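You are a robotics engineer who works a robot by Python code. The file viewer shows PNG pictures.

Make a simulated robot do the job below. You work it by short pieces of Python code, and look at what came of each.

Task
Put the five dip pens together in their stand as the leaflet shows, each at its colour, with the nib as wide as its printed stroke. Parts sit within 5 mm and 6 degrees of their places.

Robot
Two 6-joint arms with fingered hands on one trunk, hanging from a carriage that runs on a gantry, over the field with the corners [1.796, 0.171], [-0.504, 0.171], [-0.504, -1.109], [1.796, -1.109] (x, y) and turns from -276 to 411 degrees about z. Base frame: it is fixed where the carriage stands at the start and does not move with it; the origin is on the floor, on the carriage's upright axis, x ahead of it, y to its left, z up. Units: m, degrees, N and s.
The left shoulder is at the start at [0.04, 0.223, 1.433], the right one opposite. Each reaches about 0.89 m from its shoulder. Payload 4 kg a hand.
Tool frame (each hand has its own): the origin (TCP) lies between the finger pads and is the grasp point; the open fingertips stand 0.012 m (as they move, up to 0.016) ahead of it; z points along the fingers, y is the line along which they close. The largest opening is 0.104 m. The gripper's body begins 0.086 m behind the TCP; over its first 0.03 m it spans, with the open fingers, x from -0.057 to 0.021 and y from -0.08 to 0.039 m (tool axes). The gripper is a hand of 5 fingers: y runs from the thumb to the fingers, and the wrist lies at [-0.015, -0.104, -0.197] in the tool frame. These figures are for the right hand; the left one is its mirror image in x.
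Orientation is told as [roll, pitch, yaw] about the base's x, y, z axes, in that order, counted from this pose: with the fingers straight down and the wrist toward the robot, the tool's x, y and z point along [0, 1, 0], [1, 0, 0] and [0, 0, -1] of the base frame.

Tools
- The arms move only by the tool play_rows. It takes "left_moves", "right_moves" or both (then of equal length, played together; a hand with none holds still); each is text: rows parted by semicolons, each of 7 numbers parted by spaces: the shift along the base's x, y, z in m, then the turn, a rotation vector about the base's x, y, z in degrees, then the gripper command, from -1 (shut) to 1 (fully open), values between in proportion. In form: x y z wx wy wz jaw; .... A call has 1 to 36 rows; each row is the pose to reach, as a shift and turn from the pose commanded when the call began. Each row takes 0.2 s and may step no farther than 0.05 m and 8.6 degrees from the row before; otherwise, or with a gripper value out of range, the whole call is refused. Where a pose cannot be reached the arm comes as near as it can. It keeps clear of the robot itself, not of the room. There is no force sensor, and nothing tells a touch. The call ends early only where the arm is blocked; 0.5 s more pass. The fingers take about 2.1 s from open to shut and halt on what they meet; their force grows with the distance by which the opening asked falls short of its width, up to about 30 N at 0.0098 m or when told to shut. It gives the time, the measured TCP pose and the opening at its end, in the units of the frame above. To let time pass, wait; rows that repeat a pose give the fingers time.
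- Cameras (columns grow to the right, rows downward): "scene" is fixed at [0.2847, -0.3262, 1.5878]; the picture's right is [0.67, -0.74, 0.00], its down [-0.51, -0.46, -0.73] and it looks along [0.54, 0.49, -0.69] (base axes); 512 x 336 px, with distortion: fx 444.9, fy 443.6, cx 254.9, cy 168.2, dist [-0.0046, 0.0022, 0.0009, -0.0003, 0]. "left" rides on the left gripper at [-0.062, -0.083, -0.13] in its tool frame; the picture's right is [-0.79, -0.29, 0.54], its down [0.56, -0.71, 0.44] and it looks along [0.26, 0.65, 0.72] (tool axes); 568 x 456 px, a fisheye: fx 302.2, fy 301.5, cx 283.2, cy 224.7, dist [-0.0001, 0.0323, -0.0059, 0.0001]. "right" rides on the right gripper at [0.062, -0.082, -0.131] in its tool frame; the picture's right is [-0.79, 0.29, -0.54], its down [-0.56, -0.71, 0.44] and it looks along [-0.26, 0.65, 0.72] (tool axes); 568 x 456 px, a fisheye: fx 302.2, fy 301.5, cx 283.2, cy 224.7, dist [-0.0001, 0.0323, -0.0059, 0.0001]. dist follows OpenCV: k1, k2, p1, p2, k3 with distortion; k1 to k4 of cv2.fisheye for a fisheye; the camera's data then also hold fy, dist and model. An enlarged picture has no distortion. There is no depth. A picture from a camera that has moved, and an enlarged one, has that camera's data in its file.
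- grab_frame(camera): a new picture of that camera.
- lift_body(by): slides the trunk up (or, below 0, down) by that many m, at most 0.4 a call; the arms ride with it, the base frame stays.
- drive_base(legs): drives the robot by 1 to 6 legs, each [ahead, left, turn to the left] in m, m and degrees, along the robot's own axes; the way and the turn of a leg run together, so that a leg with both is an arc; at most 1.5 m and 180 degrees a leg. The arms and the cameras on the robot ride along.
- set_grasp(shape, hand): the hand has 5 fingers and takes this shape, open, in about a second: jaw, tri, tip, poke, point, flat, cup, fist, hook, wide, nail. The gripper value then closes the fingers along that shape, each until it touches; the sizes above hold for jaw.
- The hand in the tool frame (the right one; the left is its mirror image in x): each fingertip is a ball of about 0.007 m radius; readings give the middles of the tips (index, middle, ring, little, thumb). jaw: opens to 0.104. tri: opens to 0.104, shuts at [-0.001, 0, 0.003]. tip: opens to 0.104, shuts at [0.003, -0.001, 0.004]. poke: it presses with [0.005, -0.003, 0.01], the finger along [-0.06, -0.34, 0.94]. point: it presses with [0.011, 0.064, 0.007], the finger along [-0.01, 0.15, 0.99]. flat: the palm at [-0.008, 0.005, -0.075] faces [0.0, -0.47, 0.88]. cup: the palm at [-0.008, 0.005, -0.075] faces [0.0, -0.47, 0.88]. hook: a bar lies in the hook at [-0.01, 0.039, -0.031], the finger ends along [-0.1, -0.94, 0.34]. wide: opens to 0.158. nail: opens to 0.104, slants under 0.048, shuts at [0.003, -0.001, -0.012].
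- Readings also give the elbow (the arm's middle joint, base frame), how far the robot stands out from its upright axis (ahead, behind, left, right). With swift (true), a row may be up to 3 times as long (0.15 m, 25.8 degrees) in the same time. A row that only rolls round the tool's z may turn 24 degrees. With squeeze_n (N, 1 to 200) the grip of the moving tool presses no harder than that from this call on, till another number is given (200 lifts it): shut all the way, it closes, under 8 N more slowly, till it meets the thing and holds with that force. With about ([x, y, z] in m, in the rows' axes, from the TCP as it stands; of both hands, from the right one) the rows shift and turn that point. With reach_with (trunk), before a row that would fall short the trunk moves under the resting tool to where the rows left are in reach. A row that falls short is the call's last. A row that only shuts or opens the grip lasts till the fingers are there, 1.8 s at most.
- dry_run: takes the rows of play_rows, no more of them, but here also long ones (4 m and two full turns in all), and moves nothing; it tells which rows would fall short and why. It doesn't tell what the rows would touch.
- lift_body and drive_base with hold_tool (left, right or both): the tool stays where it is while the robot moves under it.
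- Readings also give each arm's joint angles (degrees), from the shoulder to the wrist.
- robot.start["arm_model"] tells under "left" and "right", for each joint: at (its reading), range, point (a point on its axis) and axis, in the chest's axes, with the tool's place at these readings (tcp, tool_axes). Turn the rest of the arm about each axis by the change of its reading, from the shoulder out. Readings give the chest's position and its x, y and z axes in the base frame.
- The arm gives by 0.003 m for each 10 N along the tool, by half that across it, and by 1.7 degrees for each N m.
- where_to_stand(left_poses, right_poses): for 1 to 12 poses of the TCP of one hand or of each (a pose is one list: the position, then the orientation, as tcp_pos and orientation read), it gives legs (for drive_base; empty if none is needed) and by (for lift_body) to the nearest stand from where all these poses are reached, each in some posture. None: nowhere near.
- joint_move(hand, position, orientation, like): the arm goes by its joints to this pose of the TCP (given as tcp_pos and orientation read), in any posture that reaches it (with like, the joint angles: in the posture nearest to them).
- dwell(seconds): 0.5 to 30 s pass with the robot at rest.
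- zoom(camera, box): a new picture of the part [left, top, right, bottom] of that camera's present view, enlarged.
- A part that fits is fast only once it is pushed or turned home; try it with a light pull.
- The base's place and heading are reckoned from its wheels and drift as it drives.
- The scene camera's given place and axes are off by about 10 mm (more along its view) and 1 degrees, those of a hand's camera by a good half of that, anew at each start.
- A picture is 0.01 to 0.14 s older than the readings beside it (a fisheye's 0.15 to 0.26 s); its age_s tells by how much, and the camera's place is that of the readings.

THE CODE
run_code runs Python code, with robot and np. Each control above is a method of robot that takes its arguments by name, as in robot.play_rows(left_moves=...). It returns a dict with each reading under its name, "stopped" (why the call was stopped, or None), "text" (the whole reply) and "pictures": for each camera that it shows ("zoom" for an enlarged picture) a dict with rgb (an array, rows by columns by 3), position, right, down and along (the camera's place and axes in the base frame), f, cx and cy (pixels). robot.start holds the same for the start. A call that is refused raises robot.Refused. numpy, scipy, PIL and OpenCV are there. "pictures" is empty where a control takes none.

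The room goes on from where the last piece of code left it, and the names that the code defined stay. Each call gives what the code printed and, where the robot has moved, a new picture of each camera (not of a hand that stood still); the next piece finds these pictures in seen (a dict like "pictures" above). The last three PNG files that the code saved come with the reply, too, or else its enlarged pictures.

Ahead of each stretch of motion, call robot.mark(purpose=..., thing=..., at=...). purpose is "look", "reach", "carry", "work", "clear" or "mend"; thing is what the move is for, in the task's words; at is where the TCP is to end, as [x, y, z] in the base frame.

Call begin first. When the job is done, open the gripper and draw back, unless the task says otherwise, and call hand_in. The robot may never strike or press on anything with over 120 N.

Request:
begin()

```text
The code runs in /workdir/runs/start0.
clock: 0.0
left_tcp_pos: [0.515, 0.3534, 1.0483]
left_orientation: [0.0, 0.0, 0.1]
left_gripper_width: 0.1037
left_shape: jaw
left_fingertips: [[-0.0116, 0.0582, 0.0025], [0.0101, 0.0588, 0.0046], [0.0308, 0.0591, -0.0008], [0.0555, 0.0554, -0.0175], [0.0, -0.0593, 0.0021]]
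left_joint angles: [9.0, 18.5, 0.0, 111.4, 16.4, -82.5, 6.7]
left_elbow: [0.1206, 0.3341, 1.1146]
right_tcp_pos: [0.5935, -0.1894, 0.9762]
right_orientation: [0.0, 0.0, 0.0]
right_gripper_width: 0.1037
right_shape: jaw
right_fingertips: [[0.0104, 0.0581, 0.0028], [-0.01, 0.0596, 0.0048], [-0.0308, 0.0591, 0.0005], [-0.055, 0.0553, -0.0181], [0.0009, -0.0596, 0.0024]]
right_joint angles: [19.5, -11.7, 0.0, 84.6, -12.1, -67.3, 1.2]
right_elbow: [0.1824, -0.1506, 1.1269]
trunk travel left (down, up): [-0.686, 0.114]
robot x, y, heading: [-0.0027, -0.0017, -0.1]
stands out: [0.669, 0.094, 0.415, 0.289]
chest position: [0.0006, 0.0001, 1.4332]
chest axes: [[1.0, 0.0, 0.0], [0.0, 1.0, 0.0], [0.0, 0.0, 1.0]]
at 0 s; pictures: scene, right, left
```

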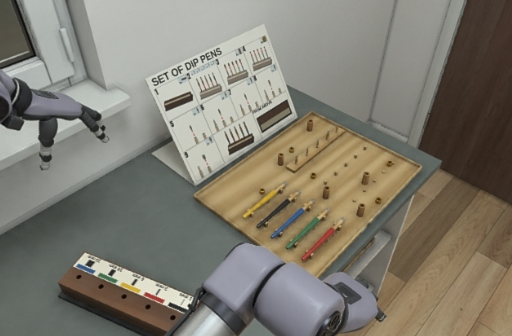

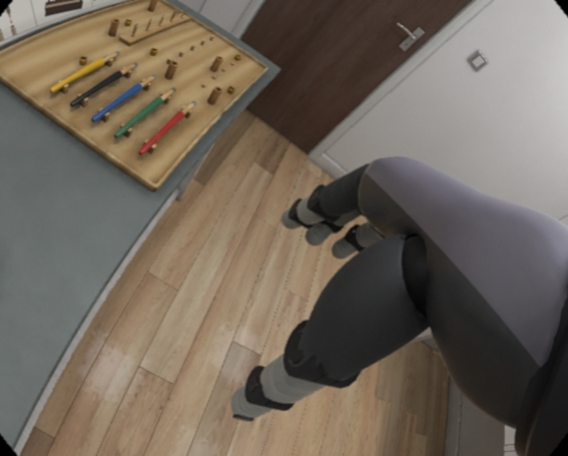

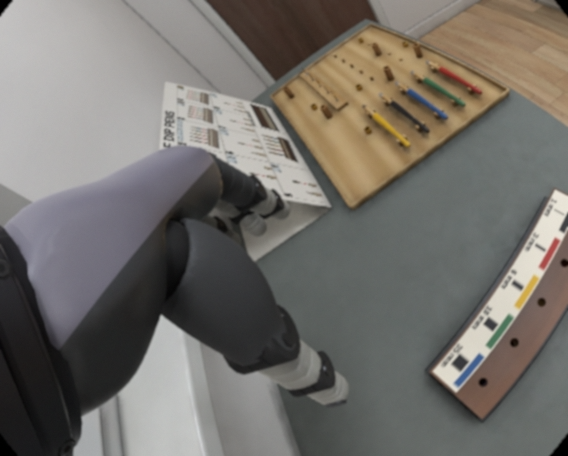

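```python
import numpy as np, cv2
from PIL import Image
print(robot.start.keys())
for k,v in robot.start['pictures'].items():
    print(k,{a:b for a,b in v.items() if a!='rgb'})
print(robot.start['arm_model'])
r=robot.zoom(camera='scene',box=[140,20,305,190])
print(r['text']); print({a:b for a,b in r['pictures']['zoom'].items() if a!='rgb'}, r['pictures']['zoom']['rgb'].shape)
r=robot.zoom(camera='scene',box=[190,105,430,285])
r=robot.zoom(camera='scene',box=[50,240,210,336])
```

```text
dict_keys(['stopped', 'text', 'clock', 'left_tcp_pos', 'left_orientation', 'left_gripper_width', 'left_shape', 'left_fingertips', 'left_joint angles', 'left_elbow', 'right_tcp_pos', 'right_orientation', 'right_gripper_width', 'right_shape', 'right_fingertips', 'right_joint angles', 'right_elbow', 'trunk travel left (down, up)', 'robot x, y, heading', 'stands out', 'chest position', 'chest axes', 'pictures', 'arm_model'])
scene {'position': array([ 0.2847, -0.3262,  1.5878]), 'right': array([ 0.6746, -0.7382,  0.    ]), 'down': array([-0.5077, -0.4639, -0.726 ]), 'along': array([ 0.5359,  0.4897, -0.6877]), 'f': 444.9, 'cx': 254.9, 'cy': 168.2, 'fy': 443.6, 'dist': array([-0.0046,  0.0022,  0.0009, -0.0003,  0.    ]), 'model': 'radial', 'age_s': 0.113}
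right {'position': array([ 0.5111, -0.1284,  1.1071]), 'right': array([ 0.2882, -0.7897,  0.5415]), 'down': array([-0.7061, -0.5572, -0.4369]), 'along': array([ 0.6467, -0.2566, -0.7183]), 'f': 302.2, 'cx': 283.2, 'cy': 224.7, 'fy': 301.5, 'dist': array([-0.0001,  0.0323, -0.0059,  0.0001]), 'model': 'fisheye', 'age_s': 0.19}
left {'position': array([0.4295, 0.2899, 1.1781]), 'right': array([-0.2888, -0.7887, -0.5428]), 'down': array([-0.7052,  0.5586, -0.4366]), 'along': array([ 0.6475,  0.2566, -0.7176]), 'f': 302.2, 'cx': 283.2, 'cy': 224.7, 'fy': 301.5, 'dist': array([-0.0001,  0.0323, -0.0059,  0.0001]), 'model': 'fisheye', 'age_s': 0.25}
{'left': {'at': [9.03, 18.45, 0.0, 111.45, 16.37, -82.52, 6.7], 'range': [[-66.0, 170.0], [-23.0, 147.0], [0.0, 0.0], [2.0, 144.0], [-164.0, 164.0], [-115.0, 115.0], [-172.0, 172.0]], 'point': [[0.04, 0.1524, 0.0], [0.04, 0.223, 0.0], [0.0554, 0.2557, -0.0967], [0.1211, 0.3319, -0.3176], [0.2217, 0.3294, -0.294], [0.4092, 0.3672, -0.187], [0.4423, 0.3672, -0.2309]], 'axis': [[0.0, -1.0, 0.0], [0.9876, 0.0, 0.1569], [0.0, 0.0, 0.0], [0.0497, -0.9486, -0.3126], [-0.8648, 0.1157, -0.4886], [-0.0932, -0.9932, -0.0703], [-0.6018, -0.0001, 0.7986]], 'slides': [False, False, False, False, False, False, False], 'tcp': [0.5136, 0.3522, -0.3842], 'tool_axes': [[0.0, 1.0, 0.0001], [1.0, 0.0, 0.0], [0.0, 0.0001, -1.0]]}, 'right': {'at': [19.54, -11.68, 0.0, 84.63, -12.1, -67.29, 1.21], 'range': [[-66.0, 170.0], [-23.0, 147.0], [0.0, 0.0], [2.0, 144.0], [-164.0, 164.0], [-115.0, 115.0], [-172.0, 172.0]], 'point': [[0.04, -0.1523, 0.0], [0.04, -0.223, 0.0], [0.0738, -0.2021, -0.0953], [0.1812, -0.1533, -0.3075], [0.2842, -0.1453, -0.3118], [0.4887, -0.2039, -0.2593], [0.5218, -0.2039, -0.3032]], 'axis': [[0.0, -1.0, 0.0], [-0.9424, 0.0, -0.3344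], [0.0, 0.0, 0.0], [0.0677, -0.9793, -0.1908], [0.9689, 0.0189, 0.2466], [0.0163, -0.9998, 0.0127], [0.6017, -0.0003, -0.7987]], 'slides': [False, False, False, False, False, False, False], 'tcp': [0.5932, -0.189, -0.4565], 'tool_axes': [[0.0005, 1.0, 0.0], [1.0, -0.0005, -0.0001], [-0.0001, 0.0, -1.0]]}}
1.95 times; it has an f, cx and cy of its own
{'position': array([ 0.2847, -0.3262,  1.5878]), 'right': array([ 0.6746, -0.7382,  0.    ]), 'down': array([-0.5077, -0.4639, -0.726 ]), 'along': array([ 0.5359,  0.4897, -0.6877]), 'f': 867.5, 'cx': 319.1, 'cy': 290.1, 'age_s': 0.113} (333, 512, 3)
at 0 s; pictures: 002_zoom.png, 003_zoom.png, 004_zoom.png
```

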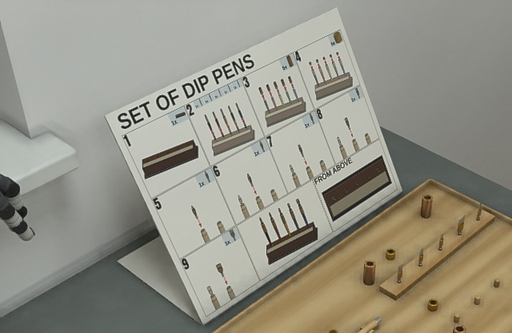

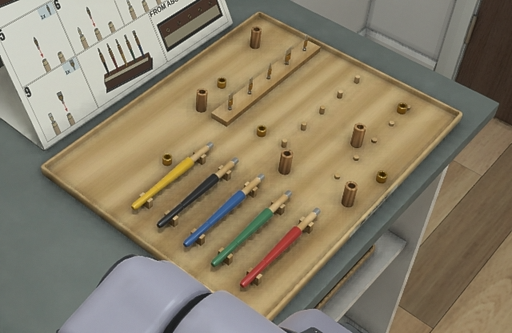

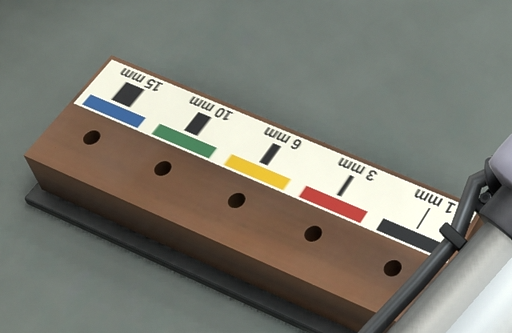

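```python
import os
def Z(cam,box,name=None,scale=2):
    r=robot.zoom(camera=cam,box=box)
    p=r['pictures']['zoom']
    if name:
        im=Image.fromarray(p['rgb'])
        im=im.resize((im.width*scale,im.height*scale),Image.LANCZOS)
        im.save(name)
    return p
p1=Z('scene',[145,60,230,116],'a1.png')
p2=Z('scene',[205,30,290,86],'a2.png')
p3=Z('scene',[165,95,250,151],'a3.png')
print(os.getcwd(),os.listdir('.'))
```

```text
/workdir/runs/start0 ['a1.png', 'now.json', '.link', 'a3.png', 'a2.png', '.new', '.mark', '.shown', 'printed.txt', 'pics']
at 0 s; pictures: a1.png, a2.png, a3.png
```

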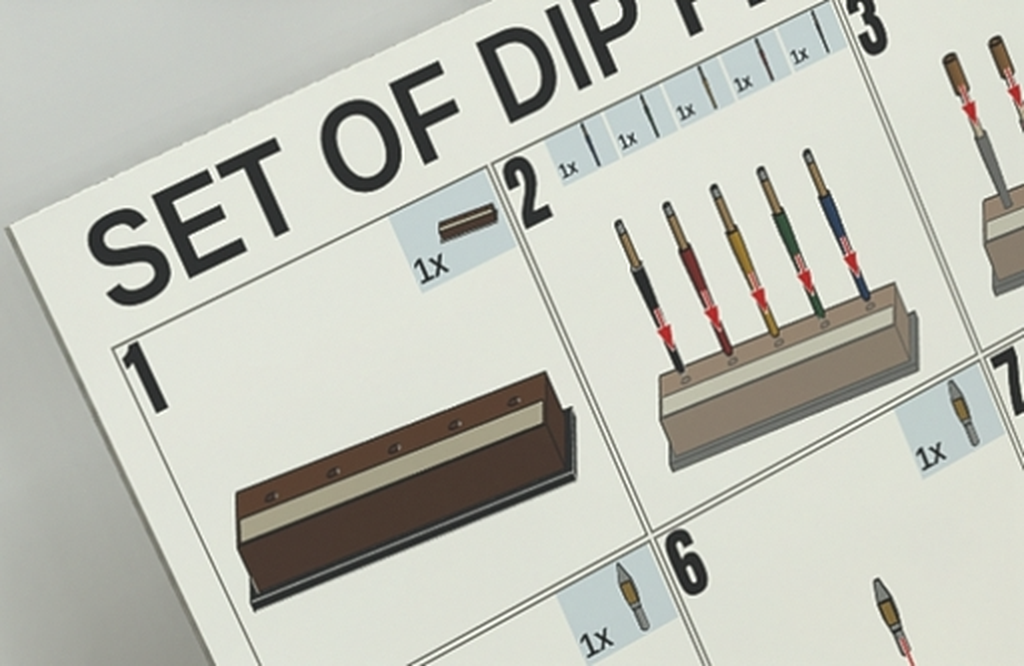

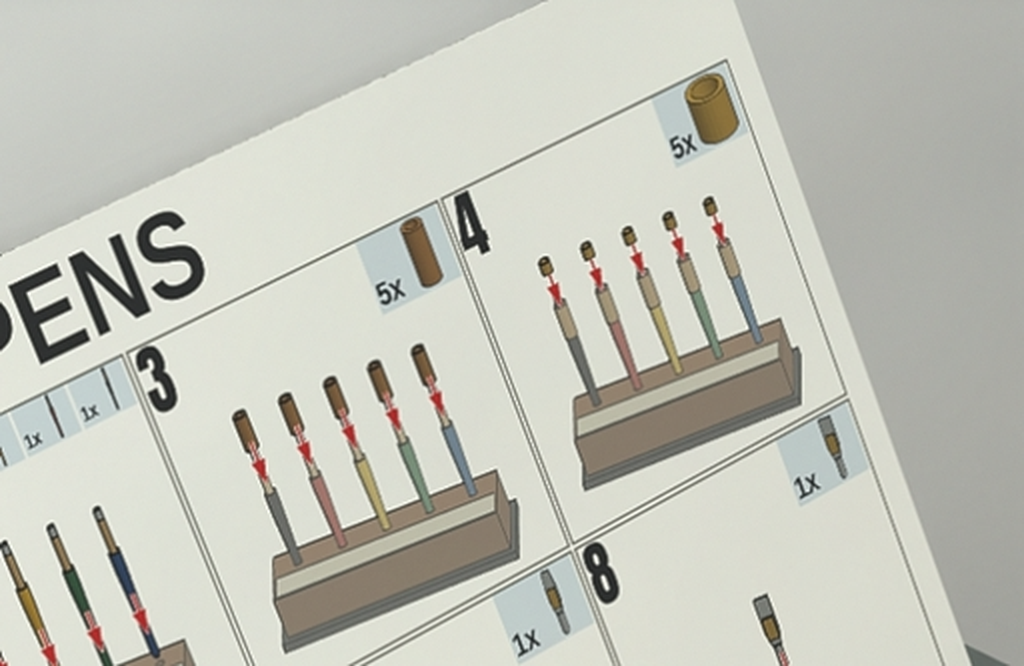

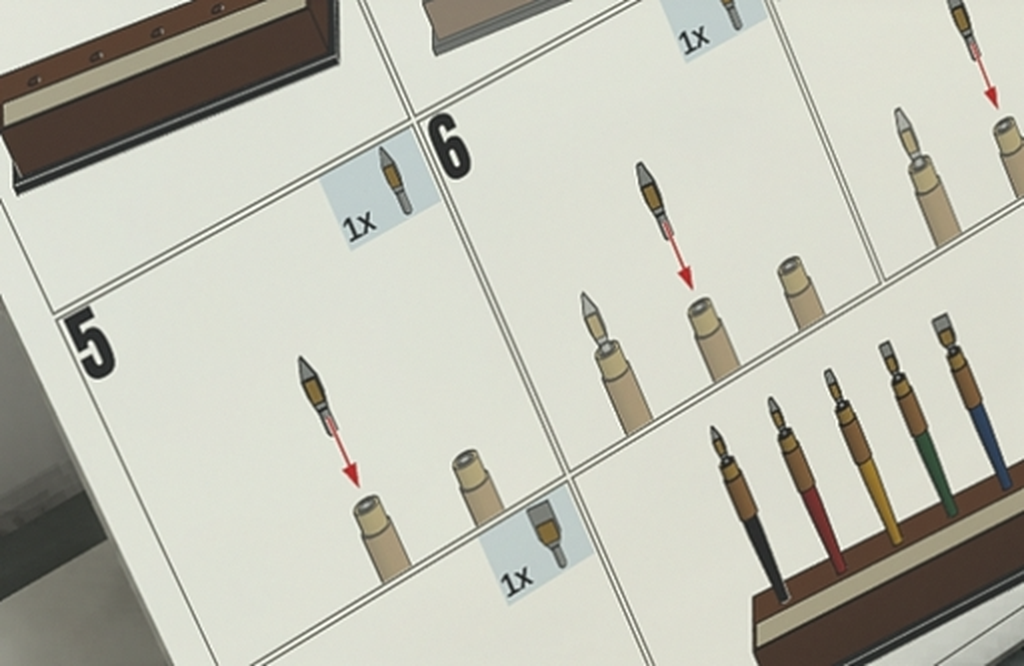

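```python
p1=Z('scene',[215,68,300,124],'a1.png')
p2=Z('scene',[180,128,265,184],'a2.png')
p3=Z('scene',[220,100,305,156],'a3.png')
```

```text
at 0 s; pictures: a1.png, a2.png, a3.png
```

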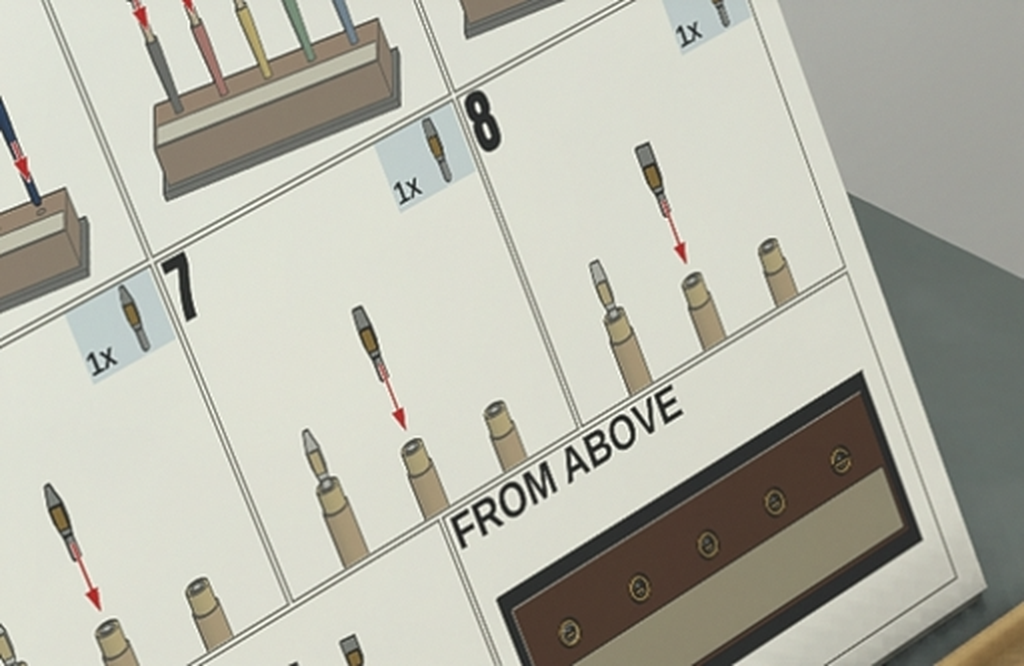

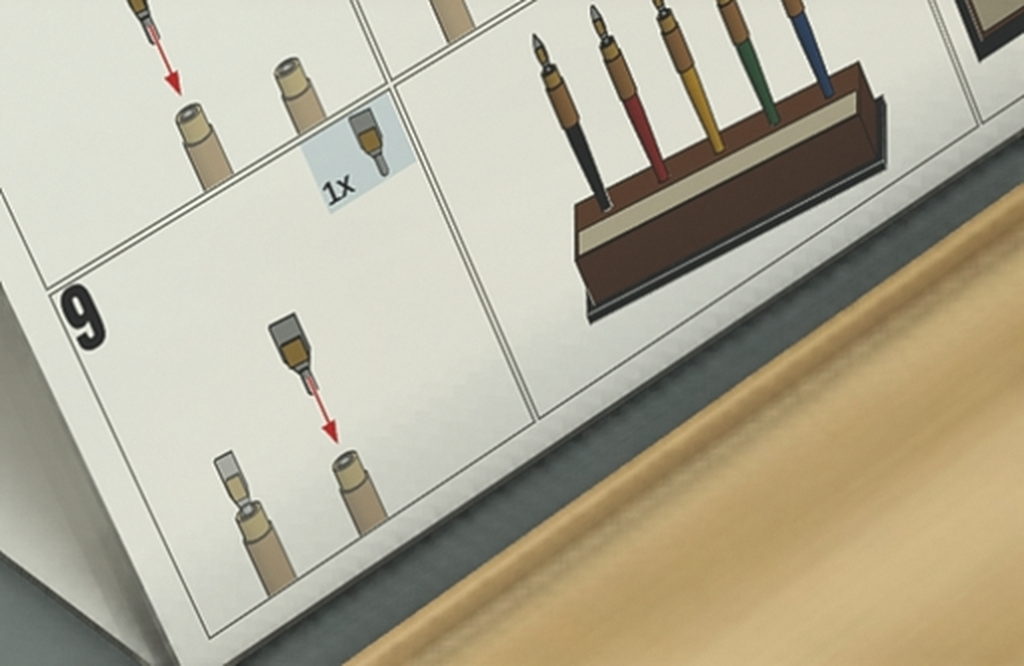

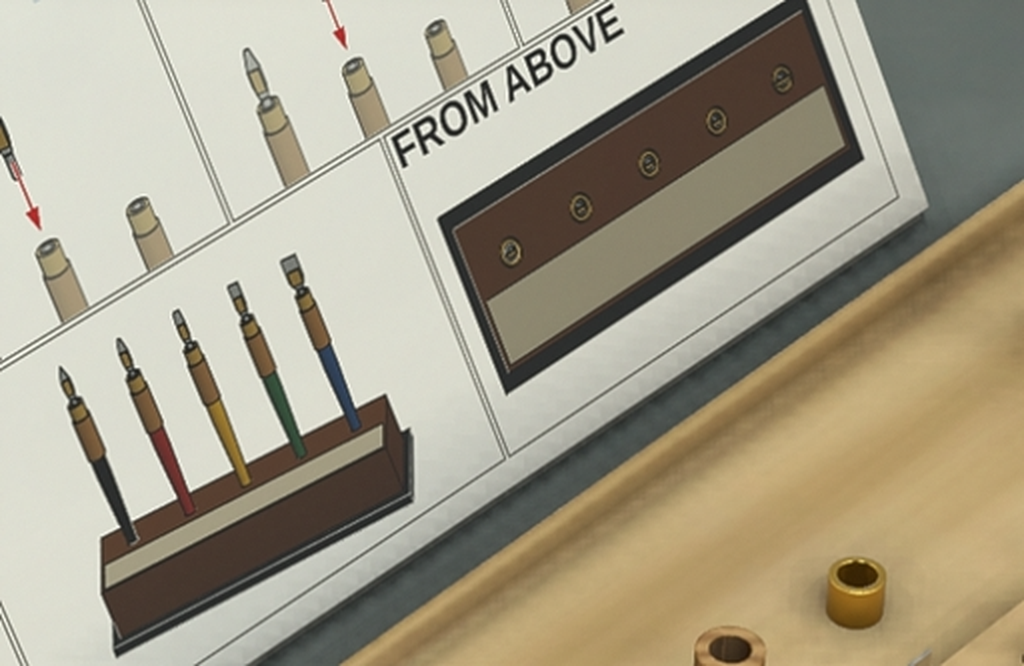

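```python
p1=Z('scene',[268,112,353,168],'a1.png')
p2=Z('scene',[235,175,320,231],'a2.png')
p3=Z('scene',[270,205,355,261],'a3.png')
```

```text
at 0 s; pictures: a1.png, a2.png, a3.png
```

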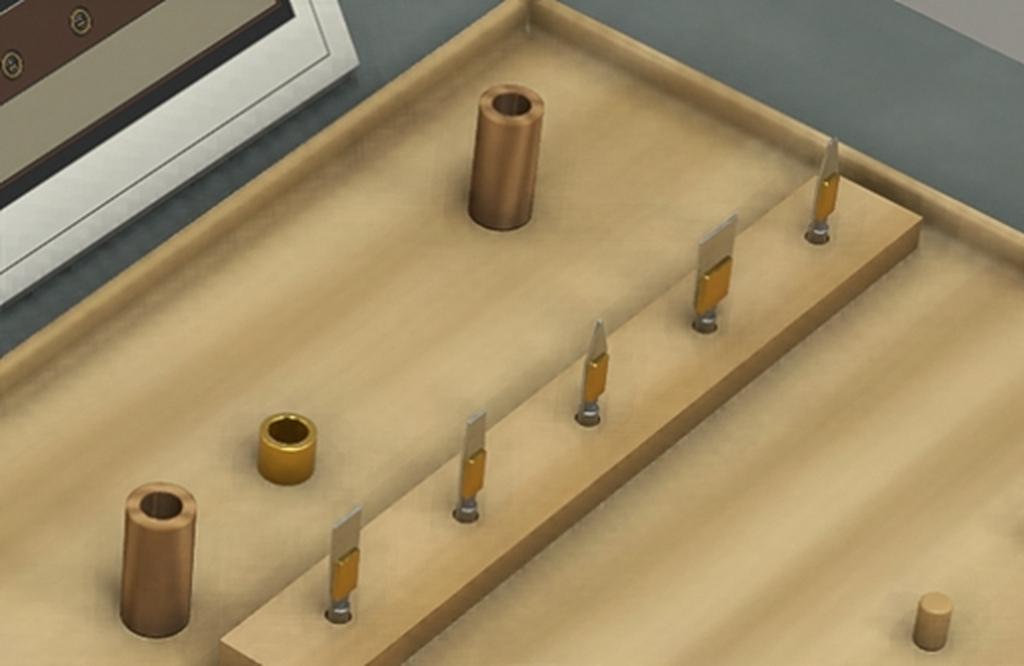

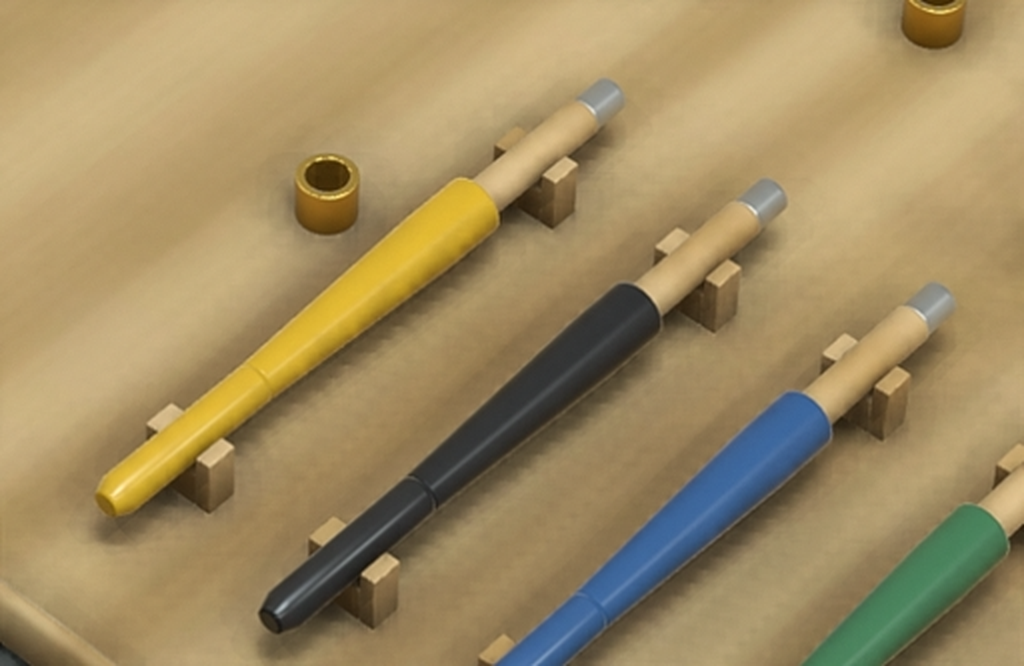

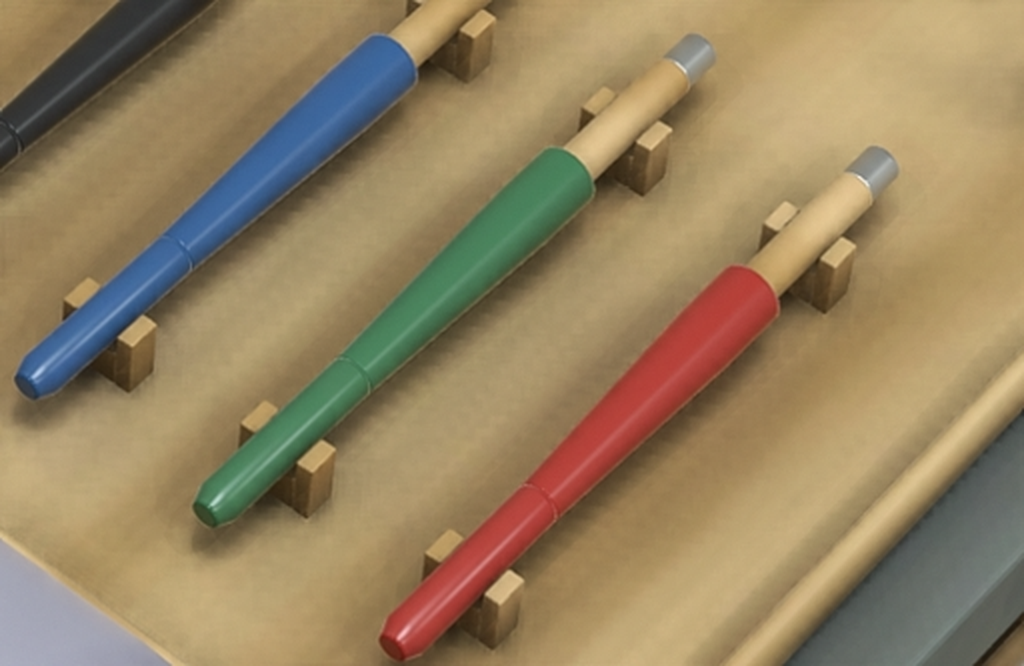

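```python
p1=Z('scene',[315,140,400,196],'a1.png')
p2=Z('scene',[305,165,390,221],'a2.png')
p3=Z('scene',[252,100,296,130],'a3.png')
```

```text
at 0 s; pictures: a1.png, a2.png, a3.png
```

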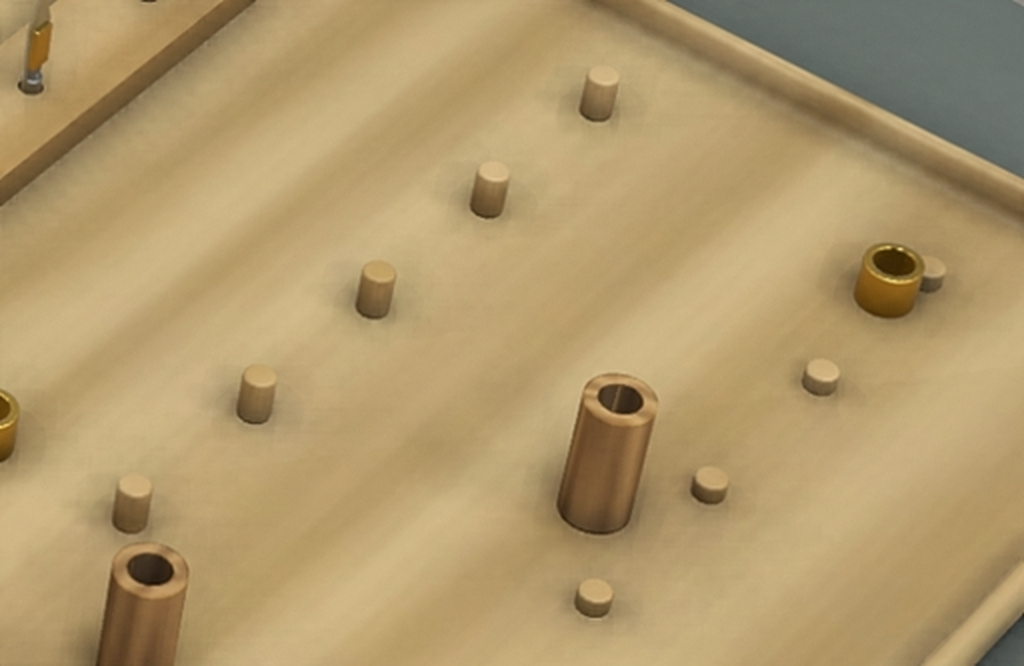

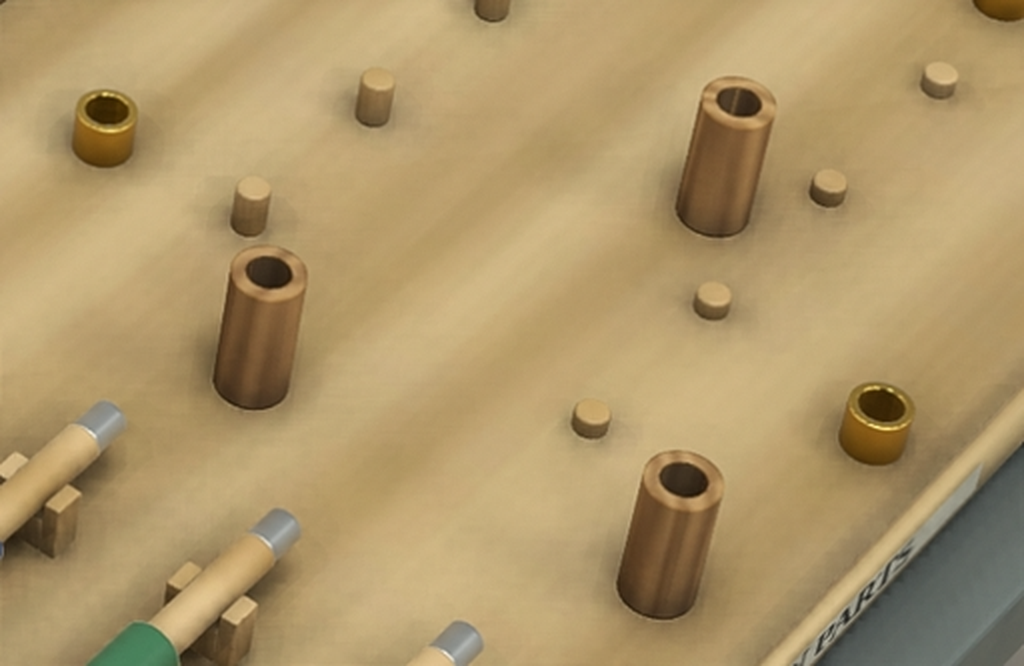

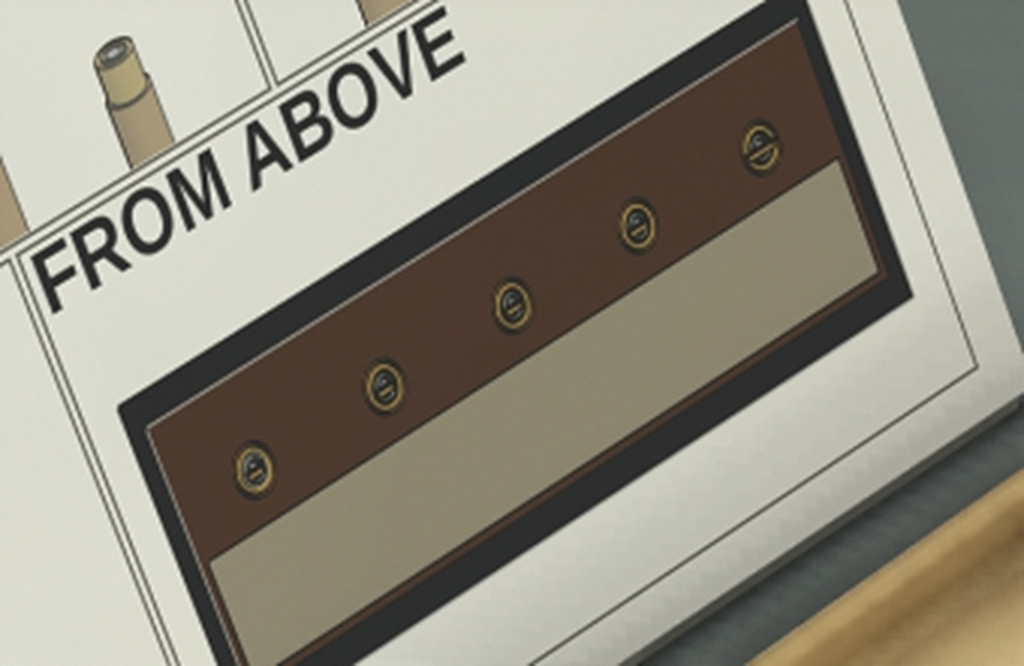

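```python
def info(p): return {a:(np.round(b,4).tolist() if isinstance(b,np.ndarray) else b) for a,b in p.items() if a!='rgb'}
S0=Z('scene',[215,105,430,270],'a1.png'); print(info(S0),S0['rgb'].shape)
R0=Z('right',[35,0,255,170],'a2.png'); print(info(R0),R0['rgb'].shape)
L0=Z('left',[280,15,500,165],'a3.png'); print(info(L0),L0['rgb'].shape)
```

```text
{'position': [0.2847, -0.3262, 1.5878], 'right': [0.6746, -0.7382, 0.0], 'down': [-0.5077, -0.4639, -0.726], 'along': [0.5359, 0.4897, -0.6877], 'f': 894.0, 'cx': 119.8, 'cy': 127.5, 'age_s': 0.113} (333, 512, 3)
{'position': [0.5111, -0.1284, 1.1071], 'right': [0.2882, -0.7897, 0.5415], 'down': [-0.7061, -0.5572, -0.4369], 'along': [0.6467, -0.2566, -0.7183], 'f': 448.3, 'cx': 610.3, 'cy': 602.1, 'age_s': 0.19} (568, 568, 3)
{'position': [0.4295, 0.2899, 1.1781], 'right': [-0.2888, -0.7887, -0.5428], 'down': [-0.7052, 0.5586, -0.4366], 'along': [0.6475, 0.2566, -0.7176], 'f': 529.5, 'cx': 6.4, 'cy': 609.1, 'age_s': 0.25} (568, 568, 3)
at 0 s; pictures: a1.png, a2.png, a3.png
```

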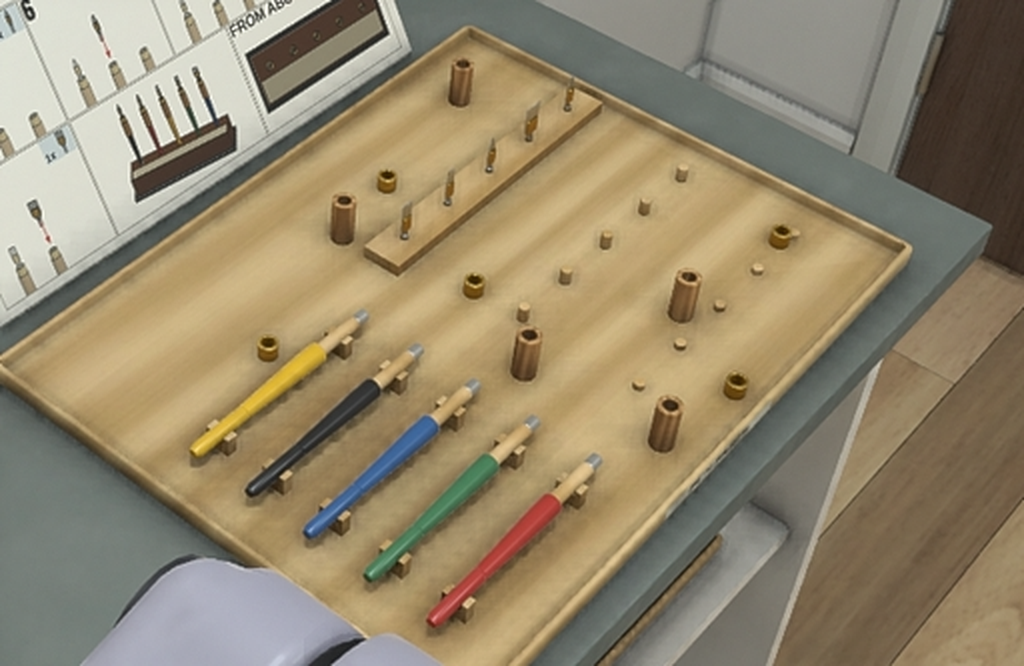

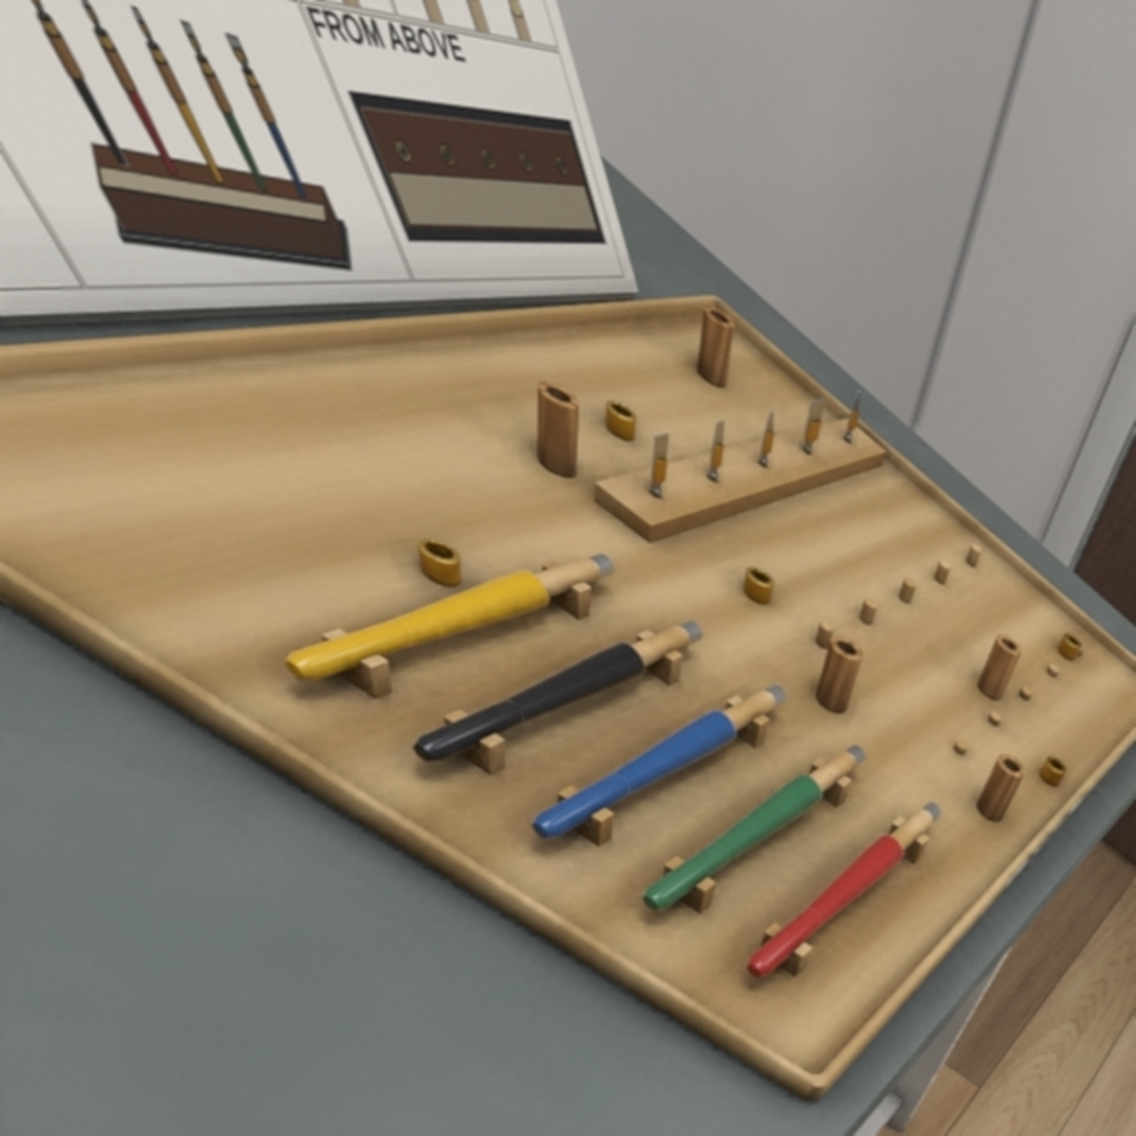

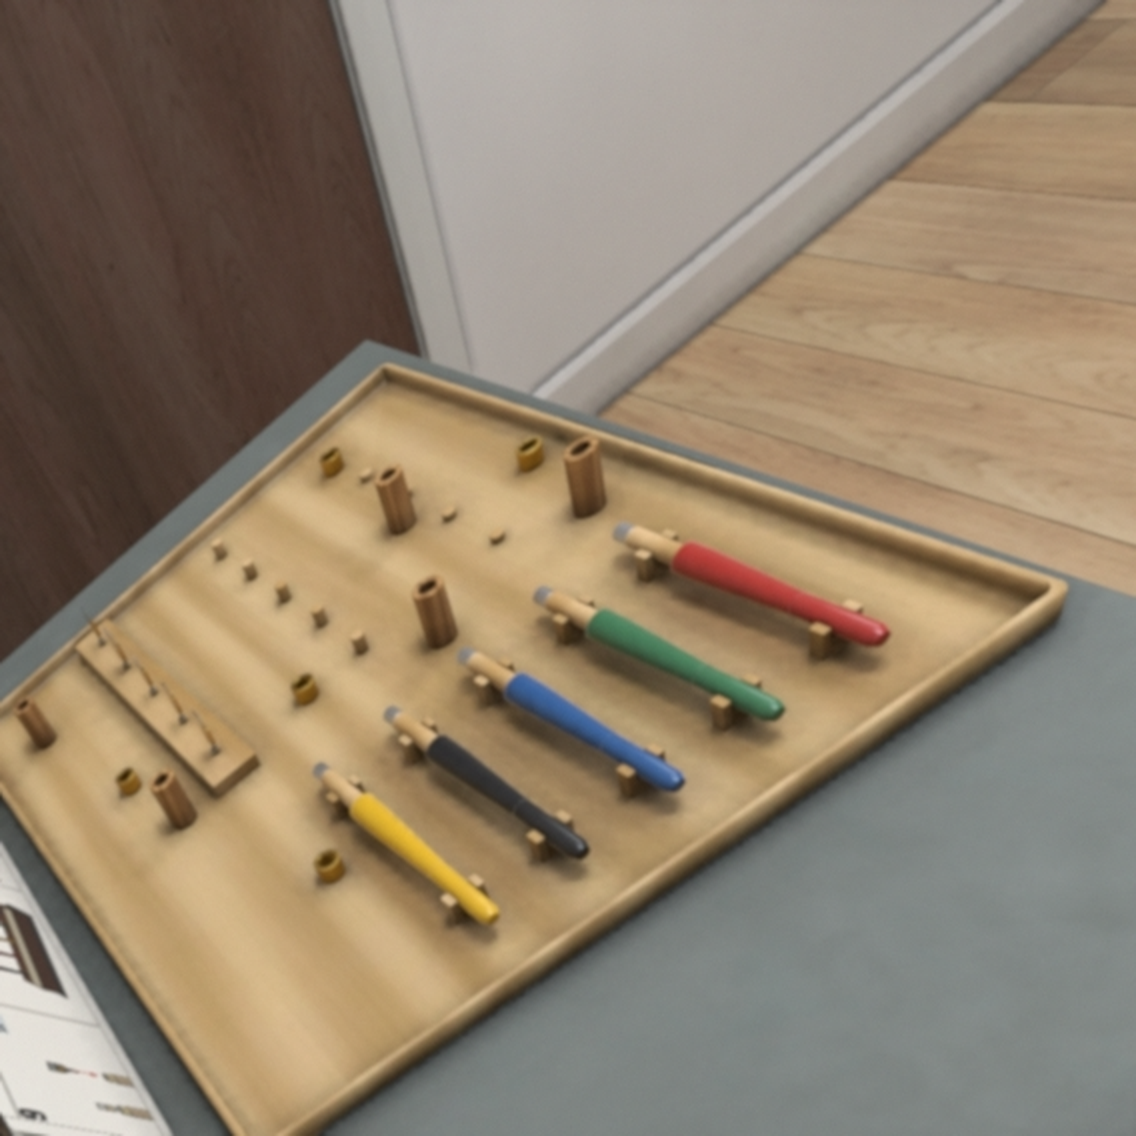

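```python
from scipy.spatial.transform import Rotation as Rot
from scipy.optimize import least_squares
np.set_printoptions(precision=4,suppress=True,linewidth=160)
def camR(p): 
    M=np.array([p['right'],p['down'],p['along']],float).T
    u,s,vt=np.linalg.svd(M); return u@vt
def ray(p,U,V,scale=2):
    u=(U+0.5)/scale-0.5; v=(V+0.5)/scale-0.5
    d=np.array([(u-p['cx'])/p['f'],(v-p['cy'])/p['f'],1.0])
    d=camR(p)@d
    return np.array(p['position'],float),d/np.linalg.norm(d)
def tri(rays):
    A=np.zeros((3,3));b=np.zeros(3)
    for o,d in rays:
        M=np.eye(3)-np.outer(d,d);A+=M;b+=M@o
    X=np.linalg.solve(A,b)
    return X,[np.linalg.norm(np.cross(X-o,d)) for o,d in rays]
def onz(r,z):
    o,d=r; return o+d*(z-o[2])/d[2]
pts={
'G1':[(462,64),(718,315),(26,707)],
'G2':[(344,199),(559,393),(162,779)],
'G3':[(529,333),(845,648),(429,584)],
'G4':[(688,274),(1008,645),(388,473)],
'G5':[(670,402),(1009,764),(581,446)],
'F1':[(387,175),(621,411),(126,775)],
'F2':[(267,342),(439,549),(329,858)],
'F3':[(474,280),(759,576),(304,681)],
'F4':[(781,231),(1072,640),(330,454)],
'F5':[(737,379),(1056,764),(530,446)],
'Yt':[(195,452),(294,665),(493,915)],
'Kt':[(251,491),(423,750),(582,851)],
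'Bt':[(309,534),(541,828),(678,783)],
'Gt':[(369,577),(652,901),(778,711)],
'Rt':[(433,622),(756,968),(884,635)],
'Yh':[(362,316),(605,563),(319,768)],
'Rh':[(596,459),(936,809),(620,530)],
'N1':[(405,236),(657,494),(216,752)],
'N5':[(568,109),(848,440),(102,644)],
}
for k,v in pts.items():
    X,e=tri([ray(p,*uv) for p,uv in zip([S0,R0,L0],v)])
    X2,e2=tri([ray(p,*uv) for p,uv in zip([R0,L0],v[1:])])
    print(k,X,np.round(e,4),X2,np.round(e2,4))
```

```text
G1 [1.1703 0.272  0.7857] [0.0087 0.0096 0.0058] [1.1579 0.2732 0.7923] [0.0056 0.0056]
G2 [0.9931 0.2352 0.7889] [0.0068 0.0082 0.0046] [0.9852 0.2365 0.7939] [0.005 0.005]
G3 [0.9754 0.0675 0.7895] [0.0047 0.0076 0.0057] [0.969  0.0699 0.794 ] [0.0057 0.0057]
G4 [1.0915 0.0245 0.7872] [0.0049 0.0079 0.0073] [1.0841 0.0274 0.792 ] [0.0068 0.0068]
G5 [ 0.9866 -0.0288  0.7893] [0.0041 0.0071 0.006 ] [ 0.9802 -0.0256  0.7939] [0.0057 0.0057]
F1 [1.055  0.2469 0.7647] [0.0075 0.0093 0.0061] [1.0456 0.2483 0.7707] [0.0062 0.0062]
F2 [0.8728 0.1955 0.769 ] [0.0056 0.0073 0.0038] [0.8672 0.197  0.773 ] [0.0045 0.0045]
F3 [1.0112 0.1359 0.7661] [0.0061 0.0081 0.0058] [1.0036 0.1381 0.7715] [0.0057 0.0057]
F4 [1.198  0.0134 0.7627] [0.007  0.0084 0.0089] [1.1891 0.0173 0.769 ] [0.0074 0.0074]
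F5 [ 1.0545 -0.0395  0.7644] [0.0046 0.0067 0.0063] [ 1.0479 -0.0361  0.7695] [0.0056 0.0056]
Yt [0.7727 0.1637 0.7733] [0.0057 0.0072 0.0031] [0.7682 0.1656 0.7768] [0.0042 0.0042]
Kt [0.7745 0.1194 0.7719] [0.0049 0.0068 0.0033] [0.7703 0.1212 0.7751] [0.0043 0.0043]
Bt [0.7748 0.0741 0.7715] [0.0043 0.0063 0.0036] [0.7711 0.0761 0.7748] [0.0042 0.0042]
Gt [0.7754 0.0291 0.7715] [0.0033 0.0057 0.0039] [0.7724 0.0309 0.7744] [0.0043 0.0043]
Rt [ 0.7761 -0.0163  0.7717] [0.0028 0.0051 0.0038] [ 0.7734 -0.0143  0.7746] [0.004 0.004]
Yh [0.9332 0.1666 0.7697] [0.0056 0.0072 0.0057] [0.928  0.1686 0.7742] [0.0054 0.0054]
Rh [ 0.9375 -0.014   0.7689] [0.0037 0.0051 0.0056] [ 0.9344 -0.0117  0.7724] [0.0047 0.0047]
N1 [1.0153 0.1979 0.7635] [0.0065 0.0084 0.0054] [1.0072 0.1995 0.769 ] [0.0055 0.0055]
N5 [1.2109 0.201  0.76  ] [0.0089 0.0099 0.0085] [1.1996 0.2035 0.7671] [0.0073 0.0073]
at 0 s; pictures: none, as the robot has not moved
```

```python
S1=Z('scene',[50,236,200,336],'a1.png'); print(info(S1),S1['rgb'].shape)
L1=Z('left',[410,185,568,430],'a2.png'); print(info(L1),L1['rgb'].shape)
Image.fromarray(robot.grab_frame(camera='scene')['pictures']['scene']['rgb']).resize((1536,1008),Image.LANCZOS).save('a3.png')
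```

```text
{'position': [0.2847, -0.3262, 1.5878], 'right': [0.6746, -0.7382, 0.0], 'down': [-0.5077, -0.4639, -0.726], 'along': [0.5359, 0.4897, -0.6877], 'f': 1476.2, 'cx': 686.9, 'cy': -225.5, 'age_s': 0.113} (333, 512, 3)
{'position': [0.4295, 0.2899, 1.1781], 'right': [-0.2888, -0.7887, -0.5428], 'down': [-0.7052, 0.5586, -0.4366], 'along': [0.6475, 0.2566, -0.7176], 'f': 407.9, 'cx': -148.1, 'cy': 75.8, 'age_s': 0.25} (568, 568, 3)
at 0 s; pictures: a1.png, a2.png, a3.png
```

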